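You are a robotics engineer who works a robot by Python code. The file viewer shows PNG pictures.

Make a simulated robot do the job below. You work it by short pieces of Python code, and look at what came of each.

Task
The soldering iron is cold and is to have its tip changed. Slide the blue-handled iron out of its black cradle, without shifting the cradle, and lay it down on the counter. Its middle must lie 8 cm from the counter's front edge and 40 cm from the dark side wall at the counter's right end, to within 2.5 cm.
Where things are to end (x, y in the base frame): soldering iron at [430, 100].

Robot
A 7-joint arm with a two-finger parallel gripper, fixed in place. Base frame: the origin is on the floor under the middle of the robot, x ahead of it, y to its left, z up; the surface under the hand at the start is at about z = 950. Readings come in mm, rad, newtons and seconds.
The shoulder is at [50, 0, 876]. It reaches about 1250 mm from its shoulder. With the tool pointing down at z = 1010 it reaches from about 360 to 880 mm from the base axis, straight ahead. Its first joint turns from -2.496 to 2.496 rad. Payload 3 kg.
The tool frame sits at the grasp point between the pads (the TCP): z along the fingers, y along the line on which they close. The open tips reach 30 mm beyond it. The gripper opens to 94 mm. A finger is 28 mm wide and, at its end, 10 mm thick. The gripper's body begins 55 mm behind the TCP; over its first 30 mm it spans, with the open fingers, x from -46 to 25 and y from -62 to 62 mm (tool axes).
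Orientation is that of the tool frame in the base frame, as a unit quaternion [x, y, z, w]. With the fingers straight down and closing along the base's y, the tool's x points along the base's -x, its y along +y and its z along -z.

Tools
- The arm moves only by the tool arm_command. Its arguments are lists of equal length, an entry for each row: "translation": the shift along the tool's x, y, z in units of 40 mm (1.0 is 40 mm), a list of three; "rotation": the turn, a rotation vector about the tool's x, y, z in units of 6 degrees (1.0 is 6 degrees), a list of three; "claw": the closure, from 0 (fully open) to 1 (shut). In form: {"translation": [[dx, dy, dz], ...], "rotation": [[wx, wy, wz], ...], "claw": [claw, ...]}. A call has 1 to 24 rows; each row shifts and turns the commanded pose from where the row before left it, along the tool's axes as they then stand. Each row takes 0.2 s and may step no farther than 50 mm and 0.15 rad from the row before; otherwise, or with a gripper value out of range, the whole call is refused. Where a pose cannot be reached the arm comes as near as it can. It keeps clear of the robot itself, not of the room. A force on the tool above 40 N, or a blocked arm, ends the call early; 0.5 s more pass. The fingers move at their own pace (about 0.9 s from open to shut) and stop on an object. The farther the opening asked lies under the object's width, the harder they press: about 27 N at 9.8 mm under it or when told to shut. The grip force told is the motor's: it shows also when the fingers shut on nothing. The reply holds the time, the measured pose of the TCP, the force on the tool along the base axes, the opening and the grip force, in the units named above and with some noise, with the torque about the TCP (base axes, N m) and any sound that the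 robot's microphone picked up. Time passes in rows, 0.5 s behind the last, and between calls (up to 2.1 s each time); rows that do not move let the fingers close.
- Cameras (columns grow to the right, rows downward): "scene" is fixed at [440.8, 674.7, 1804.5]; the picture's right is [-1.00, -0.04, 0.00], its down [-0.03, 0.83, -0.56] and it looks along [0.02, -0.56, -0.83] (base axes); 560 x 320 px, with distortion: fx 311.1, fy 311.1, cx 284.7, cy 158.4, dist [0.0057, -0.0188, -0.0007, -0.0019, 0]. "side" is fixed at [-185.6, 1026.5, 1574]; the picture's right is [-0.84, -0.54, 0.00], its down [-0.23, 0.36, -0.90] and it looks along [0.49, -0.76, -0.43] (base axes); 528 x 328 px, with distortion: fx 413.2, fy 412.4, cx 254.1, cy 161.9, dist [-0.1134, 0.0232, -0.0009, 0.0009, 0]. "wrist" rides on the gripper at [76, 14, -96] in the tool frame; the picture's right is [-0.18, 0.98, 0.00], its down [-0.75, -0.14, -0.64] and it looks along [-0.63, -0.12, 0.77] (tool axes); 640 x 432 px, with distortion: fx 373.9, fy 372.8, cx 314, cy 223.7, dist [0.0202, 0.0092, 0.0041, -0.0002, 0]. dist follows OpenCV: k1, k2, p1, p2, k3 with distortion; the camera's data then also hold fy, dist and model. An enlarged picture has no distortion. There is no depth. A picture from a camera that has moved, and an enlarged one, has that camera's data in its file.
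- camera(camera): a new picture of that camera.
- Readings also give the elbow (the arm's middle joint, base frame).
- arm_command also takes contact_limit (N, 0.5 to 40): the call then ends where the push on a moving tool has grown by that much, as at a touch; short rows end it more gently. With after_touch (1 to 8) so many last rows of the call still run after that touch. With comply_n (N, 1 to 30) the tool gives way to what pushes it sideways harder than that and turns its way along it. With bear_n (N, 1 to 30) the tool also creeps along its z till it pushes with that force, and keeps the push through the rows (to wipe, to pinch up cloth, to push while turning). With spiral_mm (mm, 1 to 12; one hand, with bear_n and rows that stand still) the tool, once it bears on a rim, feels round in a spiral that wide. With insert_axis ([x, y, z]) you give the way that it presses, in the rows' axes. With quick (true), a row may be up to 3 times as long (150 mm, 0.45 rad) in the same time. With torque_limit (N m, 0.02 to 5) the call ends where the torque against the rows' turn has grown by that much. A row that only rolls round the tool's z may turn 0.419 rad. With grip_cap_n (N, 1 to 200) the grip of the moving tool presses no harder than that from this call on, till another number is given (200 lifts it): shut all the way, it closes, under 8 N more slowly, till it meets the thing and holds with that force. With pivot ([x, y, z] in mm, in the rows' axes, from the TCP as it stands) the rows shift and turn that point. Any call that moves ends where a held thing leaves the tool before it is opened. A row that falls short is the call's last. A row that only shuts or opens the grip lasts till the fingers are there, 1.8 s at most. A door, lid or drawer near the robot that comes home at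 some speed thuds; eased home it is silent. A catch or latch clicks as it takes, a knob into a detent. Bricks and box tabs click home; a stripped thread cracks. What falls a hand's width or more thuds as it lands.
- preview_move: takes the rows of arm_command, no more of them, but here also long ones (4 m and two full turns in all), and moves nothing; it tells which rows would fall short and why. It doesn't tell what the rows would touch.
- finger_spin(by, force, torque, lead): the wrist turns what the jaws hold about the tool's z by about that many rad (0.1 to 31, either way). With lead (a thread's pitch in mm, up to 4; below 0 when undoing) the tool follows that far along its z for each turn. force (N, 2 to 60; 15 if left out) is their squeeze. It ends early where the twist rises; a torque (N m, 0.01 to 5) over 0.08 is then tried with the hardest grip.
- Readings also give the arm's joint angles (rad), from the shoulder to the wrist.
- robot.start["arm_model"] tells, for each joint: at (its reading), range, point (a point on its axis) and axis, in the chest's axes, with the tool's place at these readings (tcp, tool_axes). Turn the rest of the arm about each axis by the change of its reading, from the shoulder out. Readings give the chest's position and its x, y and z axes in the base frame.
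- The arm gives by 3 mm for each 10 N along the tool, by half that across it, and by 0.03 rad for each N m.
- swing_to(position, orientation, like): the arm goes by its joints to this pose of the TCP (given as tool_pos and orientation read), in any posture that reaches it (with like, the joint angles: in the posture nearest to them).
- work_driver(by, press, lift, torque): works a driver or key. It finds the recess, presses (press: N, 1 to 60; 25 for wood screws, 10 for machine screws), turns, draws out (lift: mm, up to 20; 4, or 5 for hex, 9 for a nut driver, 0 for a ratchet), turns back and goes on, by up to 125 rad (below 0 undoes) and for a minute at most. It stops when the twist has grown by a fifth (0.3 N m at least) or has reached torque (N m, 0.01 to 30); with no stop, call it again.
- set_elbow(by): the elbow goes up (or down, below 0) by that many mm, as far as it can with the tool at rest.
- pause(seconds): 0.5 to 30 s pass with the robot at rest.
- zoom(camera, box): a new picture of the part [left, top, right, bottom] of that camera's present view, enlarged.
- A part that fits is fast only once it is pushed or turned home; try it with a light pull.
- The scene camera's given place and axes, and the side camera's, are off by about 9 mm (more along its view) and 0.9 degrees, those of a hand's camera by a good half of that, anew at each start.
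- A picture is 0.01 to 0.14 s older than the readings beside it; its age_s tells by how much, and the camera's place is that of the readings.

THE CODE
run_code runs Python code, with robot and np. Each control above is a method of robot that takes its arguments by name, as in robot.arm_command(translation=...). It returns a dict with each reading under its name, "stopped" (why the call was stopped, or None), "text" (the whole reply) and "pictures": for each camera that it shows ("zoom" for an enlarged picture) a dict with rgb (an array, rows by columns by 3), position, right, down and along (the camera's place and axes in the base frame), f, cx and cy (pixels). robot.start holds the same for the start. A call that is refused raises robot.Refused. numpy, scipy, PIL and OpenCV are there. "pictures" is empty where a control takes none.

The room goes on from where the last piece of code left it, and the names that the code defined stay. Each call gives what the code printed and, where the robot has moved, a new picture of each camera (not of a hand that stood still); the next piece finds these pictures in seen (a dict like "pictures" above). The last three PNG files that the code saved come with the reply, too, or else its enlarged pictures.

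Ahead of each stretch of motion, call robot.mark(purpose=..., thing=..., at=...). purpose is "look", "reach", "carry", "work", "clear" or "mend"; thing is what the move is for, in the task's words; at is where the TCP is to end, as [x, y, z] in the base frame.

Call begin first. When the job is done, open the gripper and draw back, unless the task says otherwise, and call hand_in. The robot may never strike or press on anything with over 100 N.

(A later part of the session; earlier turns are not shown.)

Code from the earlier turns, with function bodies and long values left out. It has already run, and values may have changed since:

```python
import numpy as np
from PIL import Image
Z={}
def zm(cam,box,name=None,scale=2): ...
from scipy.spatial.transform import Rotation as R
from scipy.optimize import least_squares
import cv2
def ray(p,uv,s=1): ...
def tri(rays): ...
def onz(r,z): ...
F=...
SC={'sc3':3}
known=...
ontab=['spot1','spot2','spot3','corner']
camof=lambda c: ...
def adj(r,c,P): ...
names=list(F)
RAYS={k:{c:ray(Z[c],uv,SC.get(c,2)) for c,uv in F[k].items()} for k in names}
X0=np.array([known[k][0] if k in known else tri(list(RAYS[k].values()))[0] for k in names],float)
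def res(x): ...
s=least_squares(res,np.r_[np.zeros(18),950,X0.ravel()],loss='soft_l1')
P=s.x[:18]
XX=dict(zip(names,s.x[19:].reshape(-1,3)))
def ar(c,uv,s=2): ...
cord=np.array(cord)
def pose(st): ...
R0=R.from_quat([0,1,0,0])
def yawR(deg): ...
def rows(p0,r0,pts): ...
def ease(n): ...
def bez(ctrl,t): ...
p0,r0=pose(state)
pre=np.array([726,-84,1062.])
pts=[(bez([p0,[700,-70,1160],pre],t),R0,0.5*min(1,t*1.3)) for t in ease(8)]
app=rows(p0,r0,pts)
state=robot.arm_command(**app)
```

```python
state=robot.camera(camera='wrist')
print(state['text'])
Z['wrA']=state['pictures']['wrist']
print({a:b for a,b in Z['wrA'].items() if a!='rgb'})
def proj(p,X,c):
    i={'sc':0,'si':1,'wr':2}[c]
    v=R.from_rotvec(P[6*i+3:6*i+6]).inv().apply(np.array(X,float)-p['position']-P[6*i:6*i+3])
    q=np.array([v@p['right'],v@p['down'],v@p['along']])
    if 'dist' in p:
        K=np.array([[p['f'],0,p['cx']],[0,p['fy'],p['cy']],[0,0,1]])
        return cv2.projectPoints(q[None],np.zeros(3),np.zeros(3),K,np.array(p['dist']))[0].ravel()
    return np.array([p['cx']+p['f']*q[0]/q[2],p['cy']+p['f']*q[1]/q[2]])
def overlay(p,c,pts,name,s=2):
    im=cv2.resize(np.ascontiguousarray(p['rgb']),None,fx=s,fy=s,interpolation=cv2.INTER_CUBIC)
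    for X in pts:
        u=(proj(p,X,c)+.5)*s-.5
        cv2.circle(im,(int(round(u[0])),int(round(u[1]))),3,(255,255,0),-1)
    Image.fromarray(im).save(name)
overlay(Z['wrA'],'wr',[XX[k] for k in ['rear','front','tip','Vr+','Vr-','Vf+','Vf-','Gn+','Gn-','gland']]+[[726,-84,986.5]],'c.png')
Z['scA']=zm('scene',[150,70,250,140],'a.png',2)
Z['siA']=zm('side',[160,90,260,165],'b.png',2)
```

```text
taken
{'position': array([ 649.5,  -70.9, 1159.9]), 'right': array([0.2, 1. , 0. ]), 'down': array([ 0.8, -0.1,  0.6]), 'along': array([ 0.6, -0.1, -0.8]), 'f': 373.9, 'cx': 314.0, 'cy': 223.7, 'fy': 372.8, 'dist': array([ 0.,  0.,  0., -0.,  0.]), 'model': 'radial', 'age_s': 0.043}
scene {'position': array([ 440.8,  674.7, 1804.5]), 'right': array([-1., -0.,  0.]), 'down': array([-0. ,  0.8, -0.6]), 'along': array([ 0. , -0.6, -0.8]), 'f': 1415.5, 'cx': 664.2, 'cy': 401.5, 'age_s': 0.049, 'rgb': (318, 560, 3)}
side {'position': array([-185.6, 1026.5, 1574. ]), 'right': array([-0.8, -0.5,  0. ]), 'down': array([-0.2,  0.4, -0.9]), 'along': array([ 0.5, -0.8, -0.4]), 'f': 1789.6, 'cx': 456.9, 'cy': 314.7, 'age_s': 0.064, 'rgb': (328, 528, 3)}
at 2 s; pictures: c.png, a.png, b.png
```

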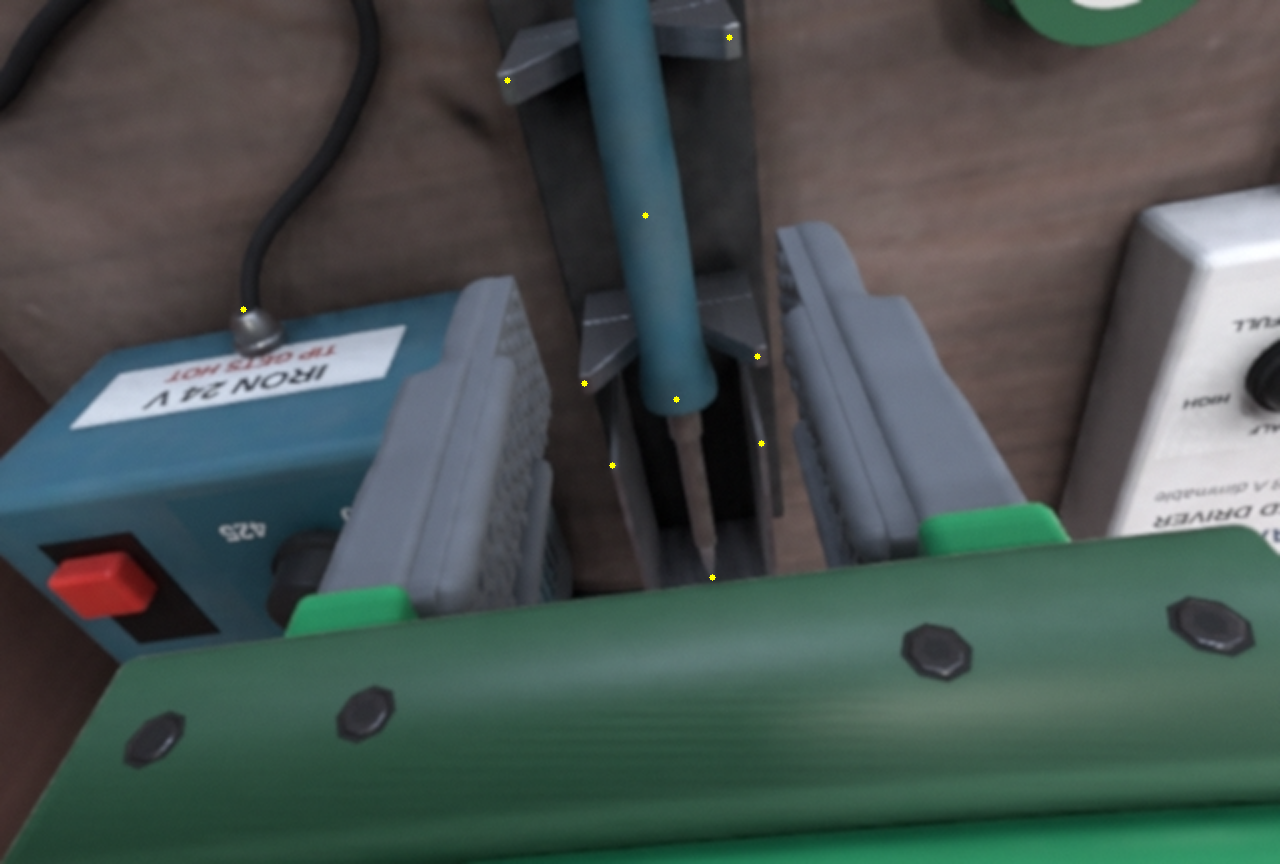

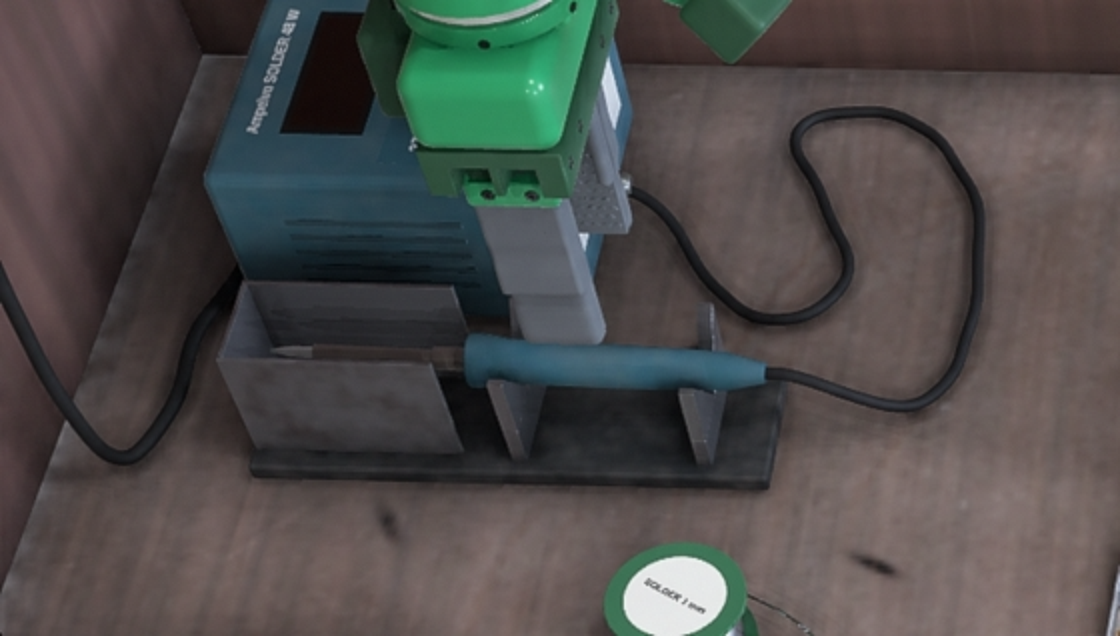

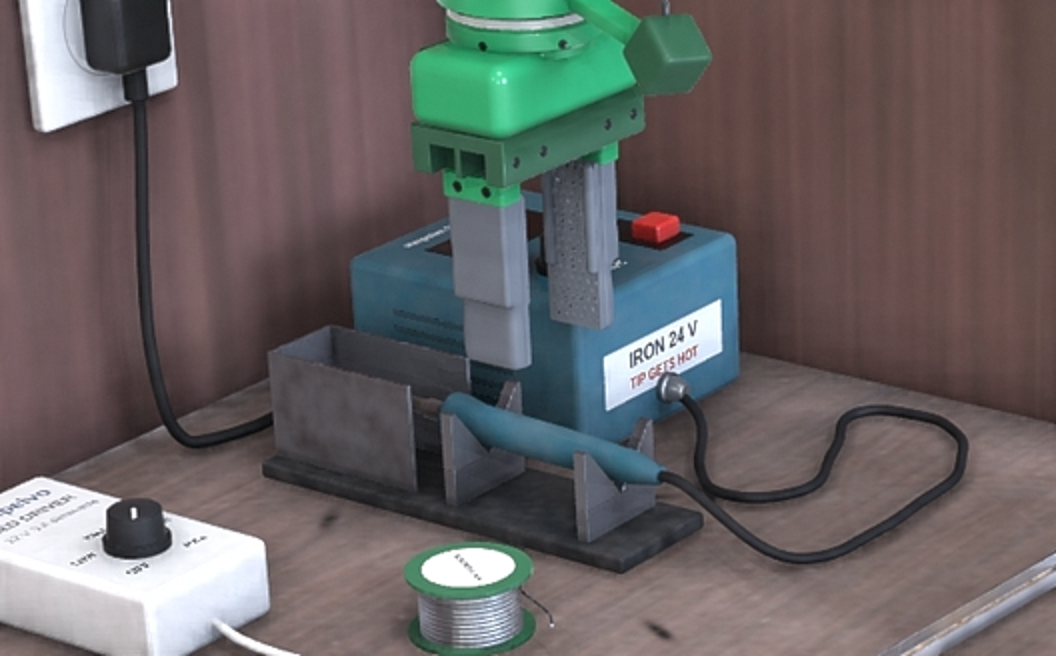

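```python
g=np.array([726,-83.7,1008.3])
pts=[(pre+(g-pre)*t,R0,0.5+0.1*t) for t in ease(5)]
state=robot.arm_command(**rows(pre,R0,pts))
print(state['text'])
if state['stopped'] is None and np.linalg.norm(np.array(state['tool_pos'])-g)<3 and np.linalg.norm(state['force'])<3:
    state=robot.arm_command(translation=[[0,0,0]],rotation=[[0,0,0]],claw=[1.0],grip_cap_n=22)
    print(state['text'])
Z['scB']=zm('scene',[158,90,238,135],'a.png',2)
Z['siB']=zm('side',[175,115,245,160],'b.png',2)
```

```text
t: 3.8
tool_pos: [727.6, -85.3, 1008.4]
orientation: [0.0, 1.0, 0.0, 0.001]
force: [0.9, 0.2, -0.1]
ft_torque: [-0.02, -0.03, -0.02]
gripper_width: 37.7
gripper_force: 0.0
joint angles: [0.014, 0.23, 0.089, 0.286, -0.14, 0.431, -0.091]
elbow: [487.1, -65.4, 1373.9]
joints allow a turn about the tool's z of: [3.142, -2.967]
chest position: [-0.0, -1.2, 961.1]
chest axes: [[1.0, 0.0, -0.0001], [0.0, 1.0, 0.0], [0.0001, 0.0, 1.0]]
t: 5.0
tool_pos: [727.3, -85.3, 1008.0]
orientation: [0.0, 1.0, 0.001, 0.001]
force: [-1.5, -0.8, 0.5]
mean force: [0.0, -0.3, -0.09]
ft_torque: [-0.03, -0.03, -0.04]
gripper_width: 15.7
gripper_force: 21.6
joint angles: [0.014, 0.23, 0.089, 0.288, -0.14, 0.431, -0.089]
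elbow: [487.1, -65.4, 1373.9]
joints allow a turn about the tool's z of: [3.142, -2.967]
chest position: [-0.0, -1.2, 961.1]
chest axes: [[1.0, 0.0, -0.0001], [0.0, 1.0, 0.0], [0.0001, 0.0, 1.0]]
scene {'position': array([ 440.8,  674.7, 1804.5]), 'right': array([-1., -0.,  0.]), 'down': array([-0. ,  0.8, -0.6]), 'along': array([ 0. , -0.6, -0.8]), 'f': 2185.1, 'cx': 887.5, 'cy': 480.8, 'age_s': 0.106, 'rgb': (318, 560, 3)}
side {'position': array([-185.6, 1026.5, 1574. ]), 'right': array([-0.8, -0.5,  0. ]), 'down': array([-0.2,  0.4, -0.9]), 'along': array([ 0.5, -0.8, -0.4]), 'f': 2993.4, 'cx': 585.1, 'cy': 342.0, 'age_s': 0.054, 'rgb': (328, 528, 3)}
at 5 s; pictures: scene, wrist, side, a.png, b.png
```

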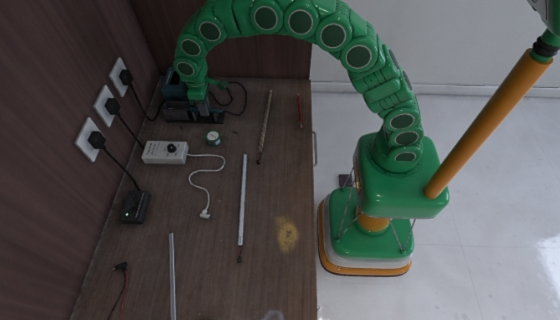

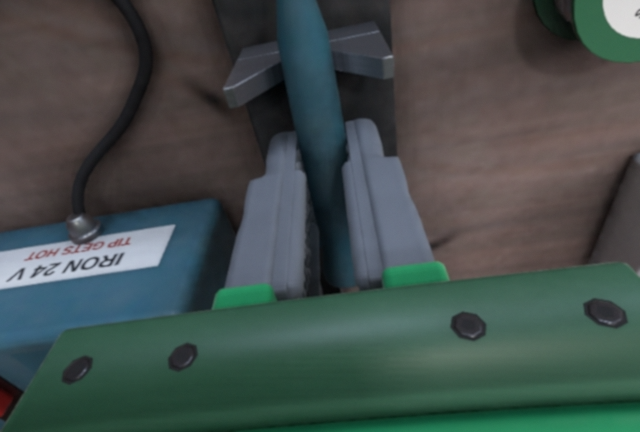

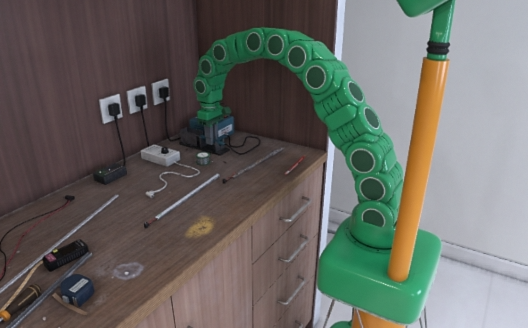

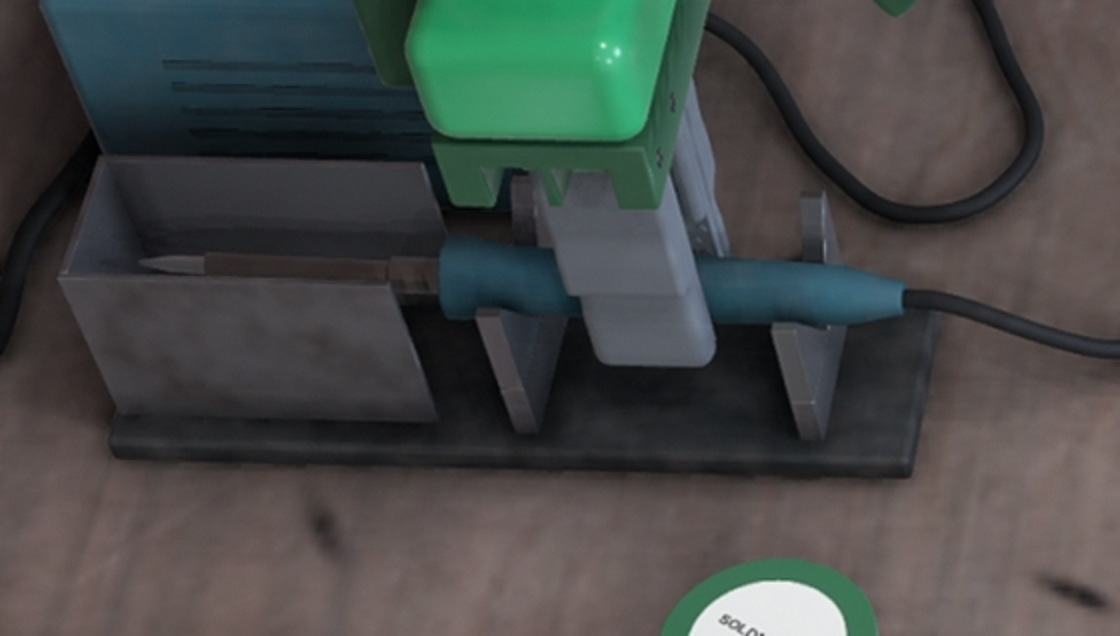

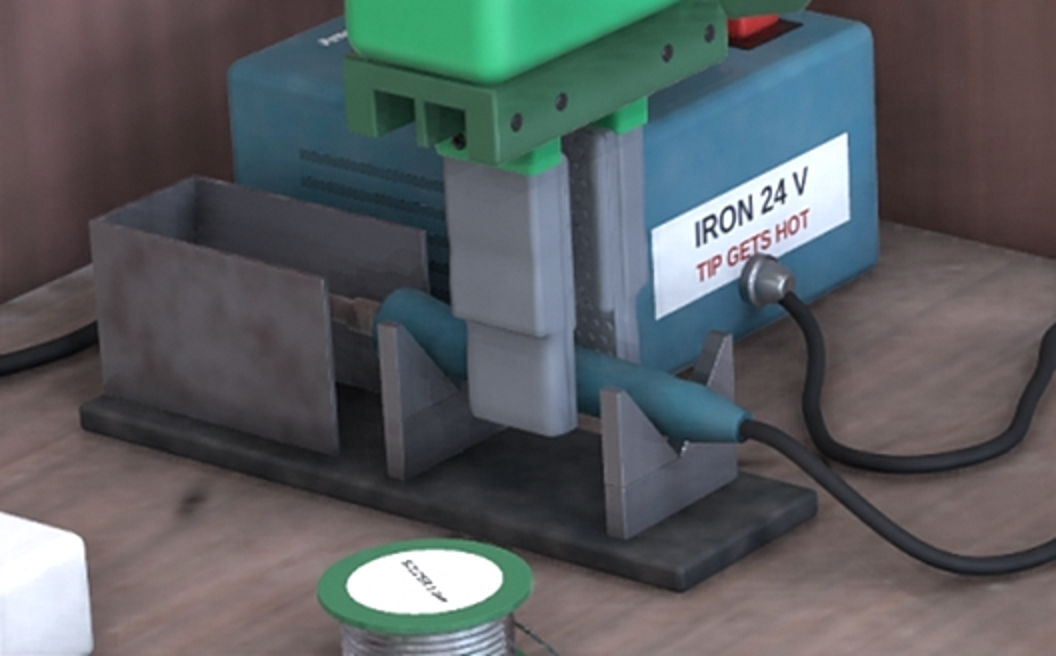

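```python
cmd=np.array([727.4,-85.2,1008.2])
offs=[(-1,4),(-3,10),(-7,17),(-13,24),(-24,29),(-41,32),(-61,35),(-80,40)]
pts=[(cmd+[dx,0,dz],R0,1) for dx,dz in offs]
robot.mark(purpose='carry',thing='soldering iron',at=pts[-1][0].round().tolist())
state=robot.arm_command(**rows(cmd,R0,pts))
cmd=pts[-1][0]
print(state['text'])
Z['scC']=zm('scene',[155,70,285,150],'a.png',2)
Z['siC']=zm('side',[170,95,290,175],'b.png',2)
```

```text
t: 7.1
tool_pos: [646.6, -82.9, 1047.5]
orientation: [-0.001, 1.0, 0.0, -0.001]
force: [0.6, -0.3, -1.4]
ft_torque: [-0.03, -0.03, 0.0]
gripper_width: 15.7
gripper_force: 20.8
joint angles: [0.047, 0.155, 0.084, 0.36, -0.157, 0.412, -0.072]
elbow: [410.0, -65.6, 1423.7]
joints allow a turn about the tool's z of: [3.316, -3.142]
chest position: [-0.0, -1.2, 961.1]
chest axes: [[1.0, 0.0, -0.0001], [0.0, 1.0, 0.0], [0.0001, 0.0, 1.0]]
scene {'position': array([ 440.8,  674.7, 1804.5]), 'right': array([-1., -0.,  0.]), 'down': array([-0. ,  0.8, -0.6]), 'along': array([ 0. , -0.6, -0.8]), 'f': 1237.6, 'cx': 536.4, 'cy': 351.4, 'age_s': 0.099, 'rgb': (318, 560, 3)}
side {'position': array([-185.6, 1026.5, 1574. ]), 'right': array([-0.8, -0.5,  0. ]), 'down': array([-0.2,  0.4, -0.9]), 'along': array([ 0.5, -0.8, -0.4]), 'f': 1680.0, 'cx': 363.2, 'cy': 274.5, 'age_s': 0.047, 'rgb': (328, 528, 3)}
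at 7 s; pictures: scene, wrist, side, a.png, b.png
```

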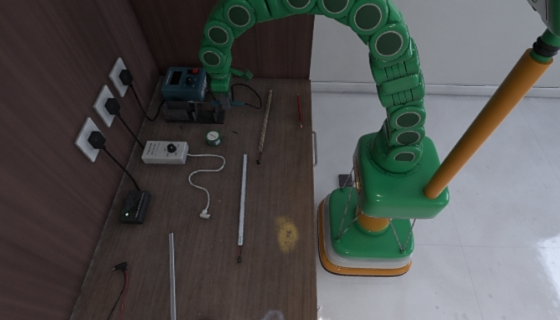

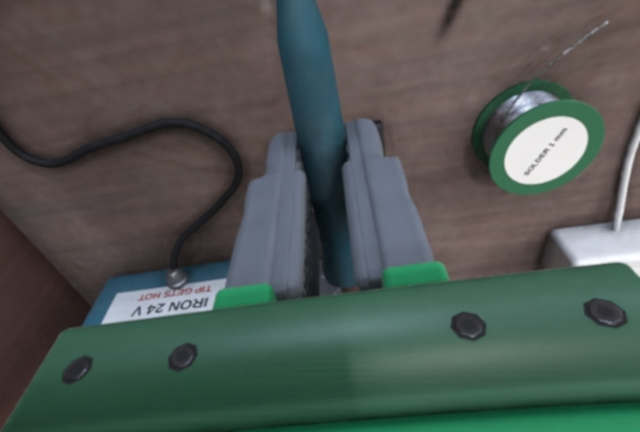

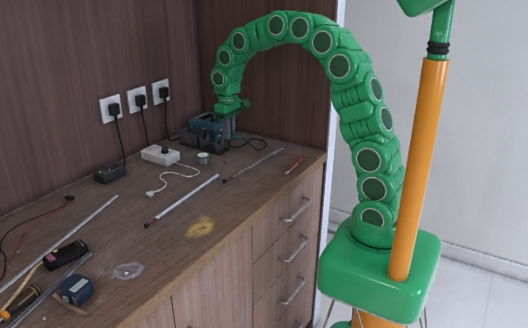

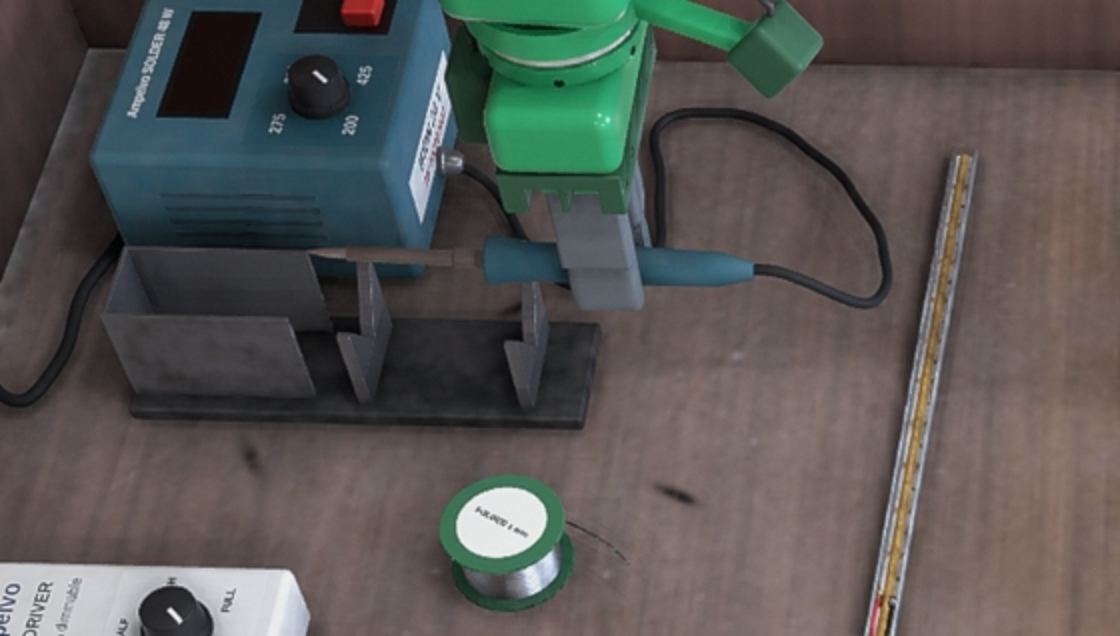

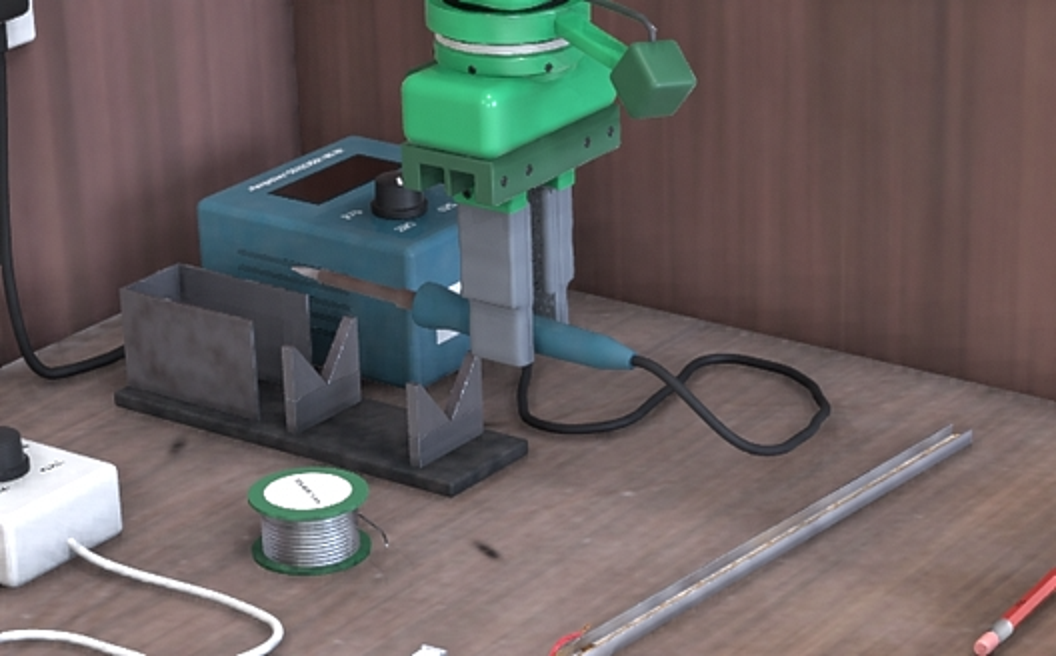

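```python
YAW=100
dirv=np.array([np.cos(np.radians(YAW)),np.sin(np.radians(YAW)),0])
goal=np.array([430,102,982.])-33.6*dirv
above=goal+[0,0,45]
ctrl=[cmd,[615,-65,1150],[goal[0],goal[1],1200],above]
ts=ease(18)
pts=[(bez(ctrl,t),yawR(YAW*min(1,t/0.93)),1) for t in ts]
rw=rows(cmd,R0,pts)
print(np.linalg.norm(rw['translation'],axis=1)*40,np.linalg.norm(rw['rotation'],axis=1)*6)
pv=robot.preview_move(**rw)['text'];print(pv)
if 'every row is in reach' in pv:
    robot.mark(purpose='carry',thing='soldering iron',at=goal.round().tolist())
    state=robot.arm_command(**rw)
    cmd=above
    print(state['text'])
    Z['scD']=zm('scene',[190,75,330,200],'a.png',2)
    Z['siD']=zm('side',[180,110,330,220],'b.png',2)
```

```text
[10.6 13.5 16.3 19.  21.5 23.5 25.  25.7 25.6 24.8 23.6 22.3 21.2 20.5
 20.2 19.6 18.4 16.1] [3.5 4.4 5.1 5.8 6.3 6.8 7.1 7.3 7.4 7.4 7.3 7.1 6.8 6.3 5.8 5.1 0.3 0. ]
every row is in reach
t: 11.1
tool_pos: [433.0, 69.7, 1025.8]
orientation: [0.765, -0.644, 0.001, 0.001]
force: [0.7, 0.5, 0.9]
ft_torque: [0.01, -0.03, 0.0]
gripper_width: 15.8
gripper_force: 21.5
joint angles: [-0.257, 0.0, 0.216, 0.559, -0.532, 0.326, -1.169]
elbow: [265.3, -38.2, 1450.2]
joints allow a turn about the tool's z of: [4.363, -2.094]
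chest position: [-0.0, -1.2, 961.1]
chest axes: [[1.0, 0.0, -0.0001], [0.0, 1.0, 0.0], [0.0001, 0.0, 1.0]]
scene {'position': array([ 440.8,  674.7, 1804.5]), 'right': array([-1., -0.,  0.]), 'down': array([-0. ,  0.8, -0.6]), 'along': array([ 0. , -0.6, -0.8]), 'f': 792.2, 'cx': 342.5, 'cy': 212.1, 'age_s': 0.051, 'rgb': (318, 560, 3)}
side {'position': array([-185.6, 1026.5, 1574. ]), 'right': array([-0.8, -0.5,  0. ]), 'down': array([-0.2,  0.4, -0.9]), 'along': array([ 0.5, -0.8, -0.4]), 'f': 1223.6, 'cx': 261.2, 'cy': 154.7, 'age_s': 0.065, 'rgb': (328, 528, 3)}
at 11 s; pictures: scene, wrist, side, a.png, b.png
```

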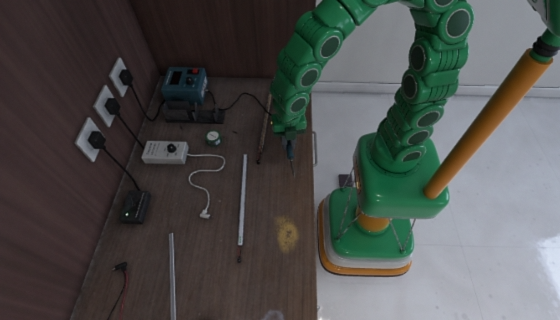

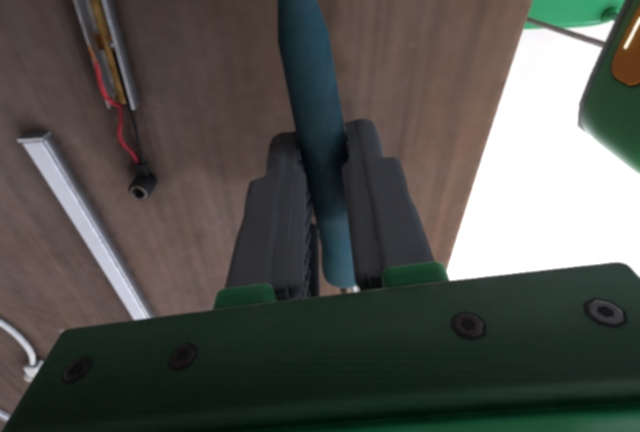

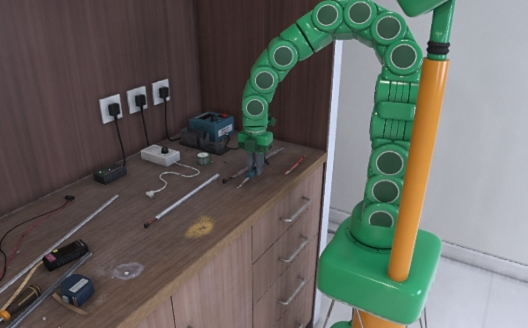

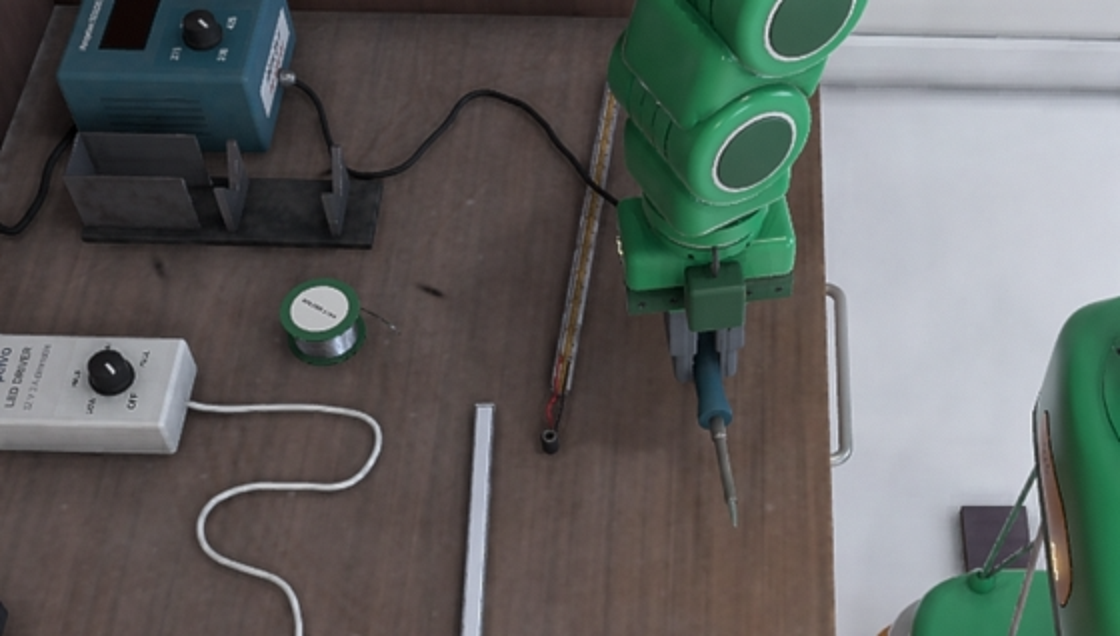

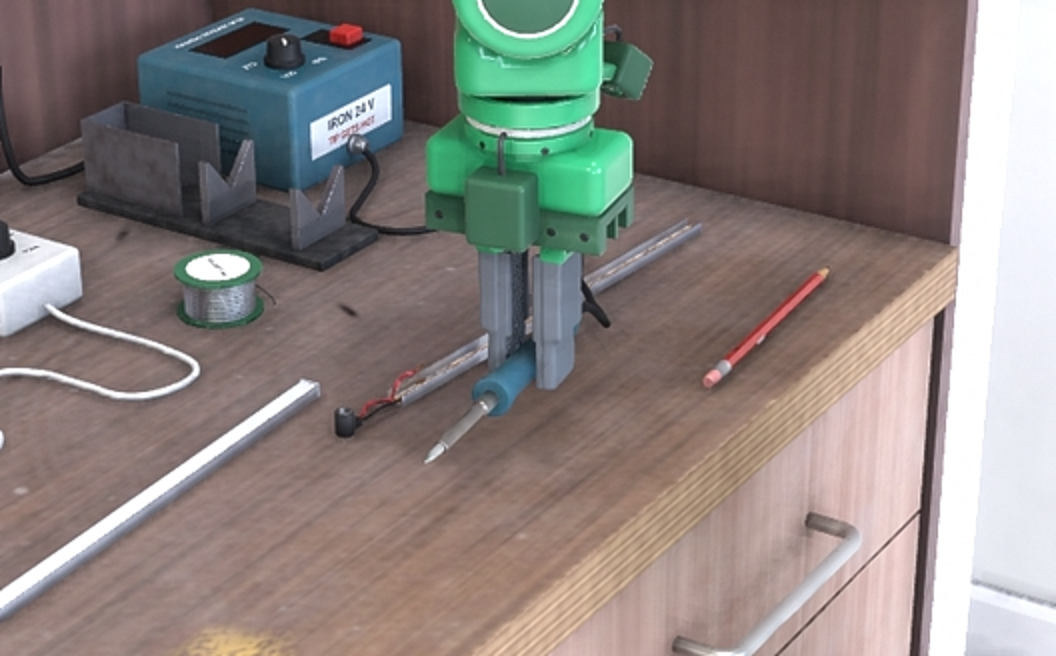

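```python
RY=yawR(YAW)
low=np.array([above[0]+1.5,above[1],988.])
pts=[(cmd+(low-cmd)*t,RY,1) for t in ease(4)]
state=robot.arm_command(**rows(cmd,RY,pts));cmd=low
print(state['text'])
if state['stopped'] is None:
    pts=[(low-[0,0,1.5*i],RY,1) for i in range(1,9)]
    state=robot.arm_command(**rows(cmd,RY,pts),contact_limit=3)
    print(state['text'])
Z['scE']=zm('scene',[250,120,330,190],'a.png',2)
Z['siE']=zm('side',[220,150,300,205],'b.png',2)
```

```text
t: 12.2
tool_pos: [435.9, 67.9, 987.8]
orientation: [0.765, -0.644, 0.002, 0.001]
force: [-0.8, -0.3, -0.7]
ft_torque: [-0.09, -0.01, -0.03]
gripper_width: 15.7
gripper_force: 22.0
joint angles: [-0.227, 0.019, 0.197, 0.578, -0.543, 0.281, -1.159]
elbow: [287.8, -26.2, 1431.6]
joints allow a turn about the tool's z of: [5.411, -2.269]
chest position: [-0.0, -1.2, 961.1]
chest axes: [[1.0, 0.0, -0.0001], [0.0, 1.0, 0.0], [0.0001, 0.0, 1.0]]
t: 14.0
tool_pos: [435.4, 70.6, 980.5]
orientation: [0.766, -0.643, 0.002, 0.002]
force: [-0.6, -0.3, 1.6]
ft_torque: [-0.13, -0.05, -0.05]
gripper_width: 15.7
gripper_force: 21.5
joint angles: [-0.227, 0.024, 0.192, 0.581, -0.545, 0.272, -1.154]
elbow: [288.1, -24.5, 1429.8]
joints allow a turn about the tool's z of: [5.411, -2.269]
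chest position: [-0.1, -1.2, 961.1]
chest axes: [[1.0, 0.0, 0.0], [0.0, 1.0, 0.0], [0.0, 0.0, 1.0]]
stopped in row 7: the force on the tool changed by as much as was asked; the commanded pose now lies on the row's line, as far along as the tool got
scene {'position': array([ 440.8,  674.7, 1804.5]), 'right': array([-1., -0.,  0.]), 'down': array([-0. ,  0.8, -0.6]), 'along': array([ 0. , -0.6, -0.8]), 'f': 1412.1, 'cx': 255.8, 'cy': 174.4, 'age_s': 0.101, 'rgb': (318, 560, 3)}
side {'position': array([-185.6, 1026.5, 1574. ]), 'right': array([-0.8, -0.5,  0. ]), 'down': array([-0.2,  0.4, -0.9]), 'along': array([ 0.5, -0.8, -0.4]), 'f': 2457.1, 'cx': 228.6, 'cy': 71.1, 'age_s': 0.049, 'rgb': (328, 528, 3)}
at 14 s; pictures: scene, wrist, side, a.png, b.png
```

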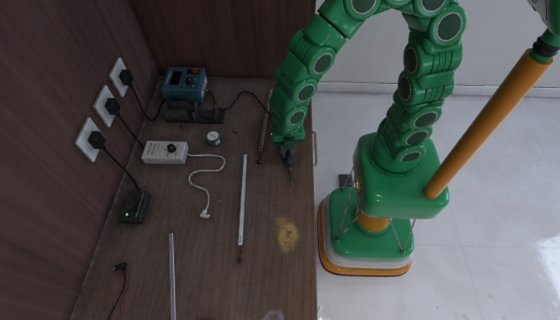

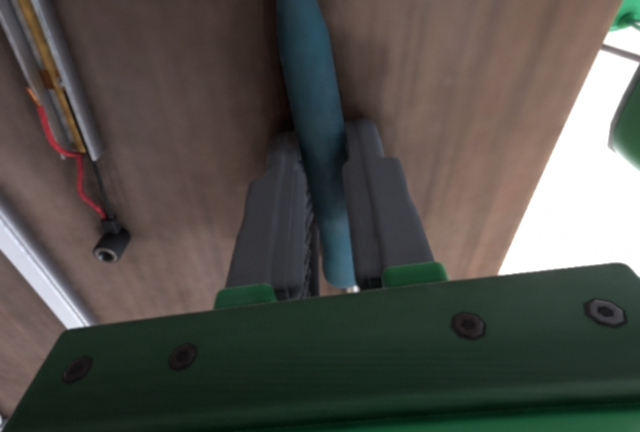

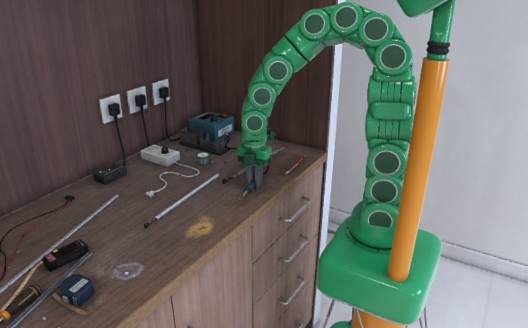

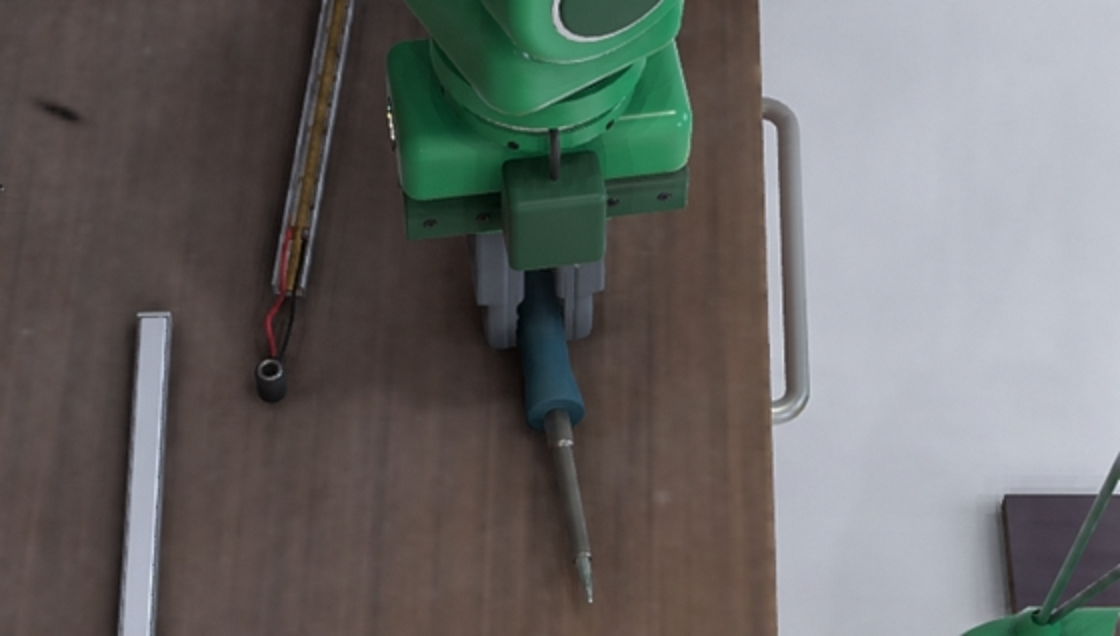

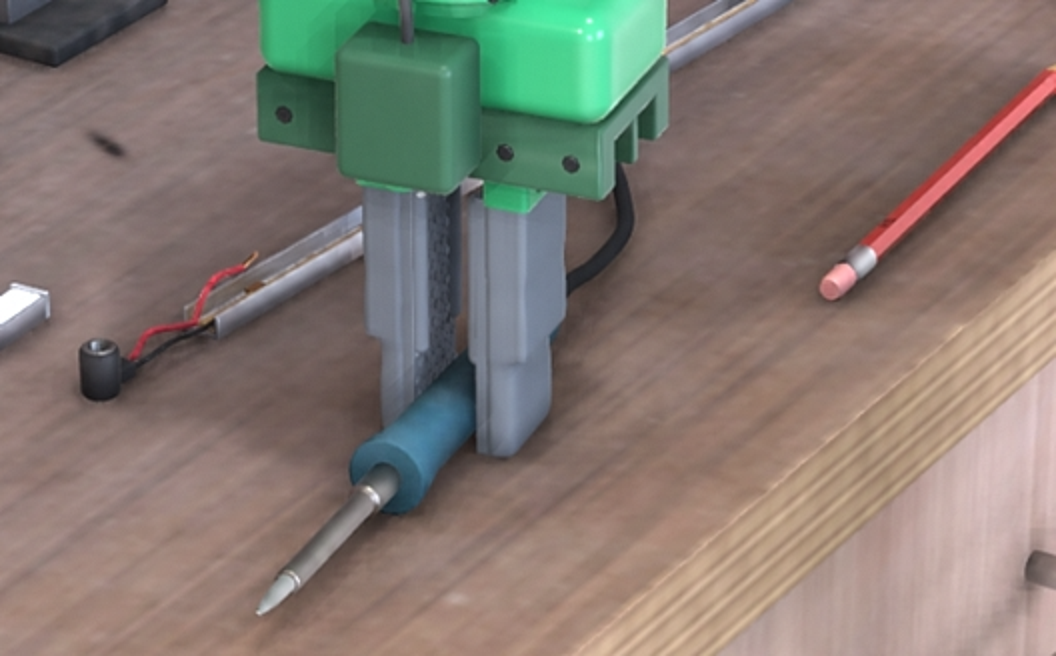

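```python
robot.mark(purpose='clear',thing='soldering iron',at=[435,70,1120])
state=robot.arm_command(translation=[[0,0,0]],rotation=[[0,0,0]],claw=[0.55])
print(state['text'])
Z['scF']=zm('scene',[250,120,330,190],'a.png',2)
Z['siF']=zm('side',[220,150,300,205],'b.png',2)
```

```text
t: 14.6
tool_pos: [435.4, 70.3, 980.4]
orientation: [0.766, -0.643, -0.002, -0.002]
force: [0.0, -0.2, -0.6]
mean force: [-0.41, 0.18, 1.37]
ft_torque: [-0.03, 0.01, 0.05]
gripper_width: 41.8
gripper_force: 0.1
joint angles: [-0.222, 0.024, 0.195, 0.581, -0.546, 0.272, -1.157]
elbow: [293.2, -27.3, 1429.7]
joints allow a turn about the tool's z of: [5.411, -2.269]
chest position: [-0.1, -1.2, 961.1]
chest axes: [[1.0, 0.0, 0.0], [0.0, 1.0, 0.0], [0.0, 0.0, 1.0]]
scene {'position': array([ 440.8,  674.7, 1804.5]), 'right': array([-1., -0.,  0.]), 'down': array([-0. ,  0.8, -0.6]), 'along': array([ 0. , -0.6, -0.8]), 'f': 1412.1, 'cx': 255.8, 'cy': 174.4, 'age_s': 0.104, 'rgb': (318, 560, 3)}
side {'position': array([-185.6, 1026.5, 1574. ]), 'right': array([-0.8, -0.5,  0. ]), 'down': array([-0.2,  0.4, -0.9]), 'along': array([ 0.5, -0.8, -0.4]), 'f': 2457.1, 'cx': 228.6, 'cy': 71.1, 'age_s': 0.052, 'rgb': (328, 528, 3)}
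at 15 s; pictures: scene, wrist, side, a.png, b.png
```

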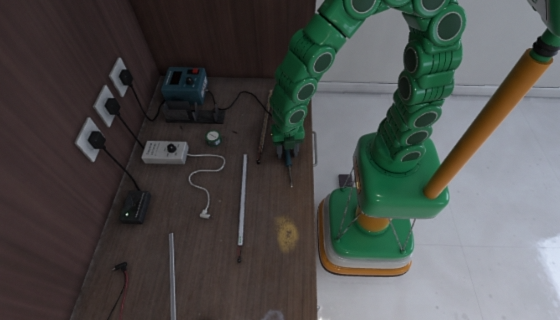

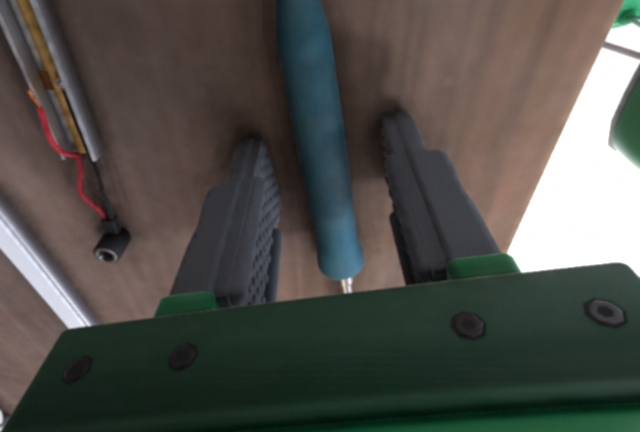

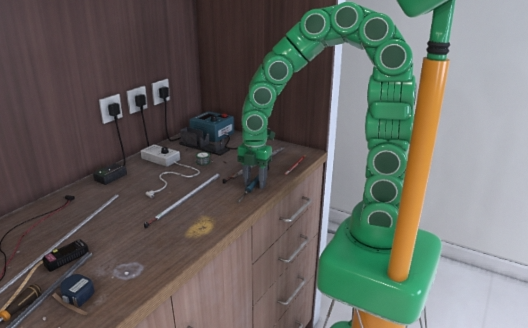

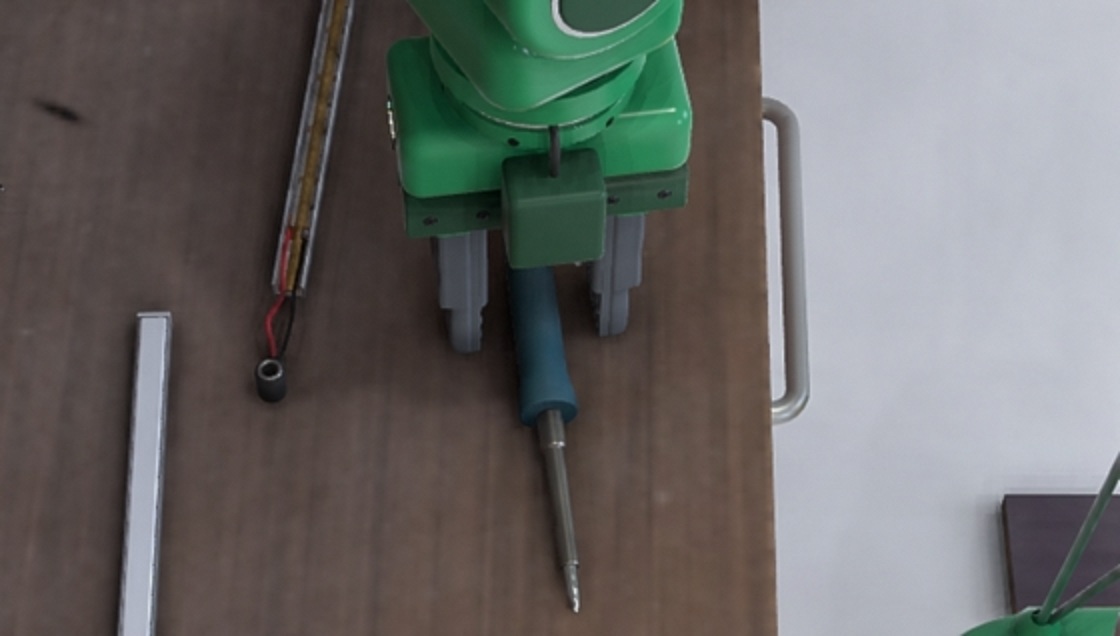

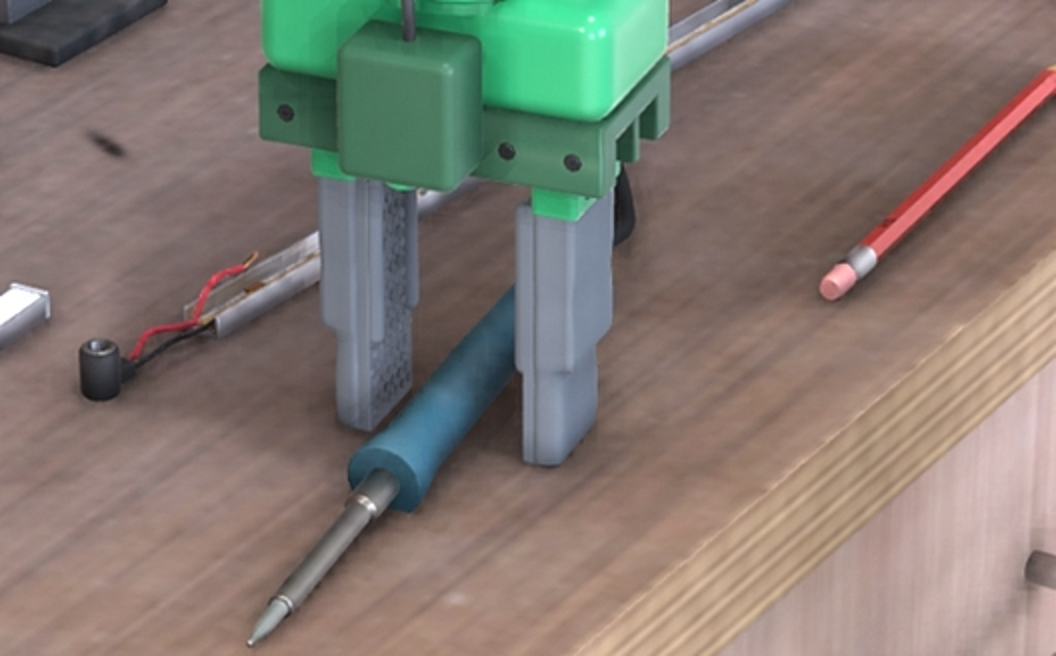

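```python
c0=np.array([435.4,70.3,980.4])
pts=[(c0+np.array([0,0,150])*t,RY,max(0,0.55*(1-t*1.5))) for t in ease(7)]
state=robot.arm_command(**rows(c0,RY,pts))
print(state['text'])
Z['scG']=zm('scene',[150,60,330,200],'a.png',2)
Z['siG']=zm('side',[215,140,315,205],'b.png',2)
Z['wrG']=robot.camera(camera='wrist')['pictures']['wrist']
Image.fromarray(Z['wrG']['rgb']).resize((1280,864),Image.BICUBIC).save('c.png')
```

```text
t: 16.4
tool_pos: [434.4, 69.1, 1131.1]
orientation: [0.766, -0.643, 0.0, 0.0]
force: [-0.4, 0.0, -0.2]
ft_torque: [-0.02, 0.01, 0.01]
gripper_width: 93.4
gripper_force: 0.1
joint angles: [-0.363, -0.035, 0.244, 0.49, -0.501, 0.443, -1.197]
elbow: [227.9, -61.1, 1488.7]
joints allow a turn about the tool's z of: [3.316, -2.094]
chest position: [-0.1, -1.2, 961.1]
chest axes: [[1.0, 0.0, 0.0], [0.0, 1.0, 0.0], [0.0, 0.0, 1.0]]
scene {'position': array([ 440.8,  674.7, 1804.5]), 'right': array([-1., -0.,  0.]), 'down': array([-0. ,  0.8, -0.6]), 'along': array([ 0. , -0.6, -0.8]), 'f': 707.3, 'cx': 381.0, 'cy': 223.4, 'age_s': 0.092, 'rgb': (318, 560, 3)}
side {'position': array([-185.6, 1026.5, 1574. ]), 'right': array([-0.8, -0.5,  0. ]), 'down': array([-0.2,  0.4, -0.9]), 'along': array([ 0.5, -0.8, -0.4]), 'f': 2078.0, 'cx': 208.9, 'cy': 110.3, 'age_s': 0.106, 'rgb': (328, 528, 3)}
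at 16 s; pictures: scene, wrist, side, a.png, b.png, c.png
```

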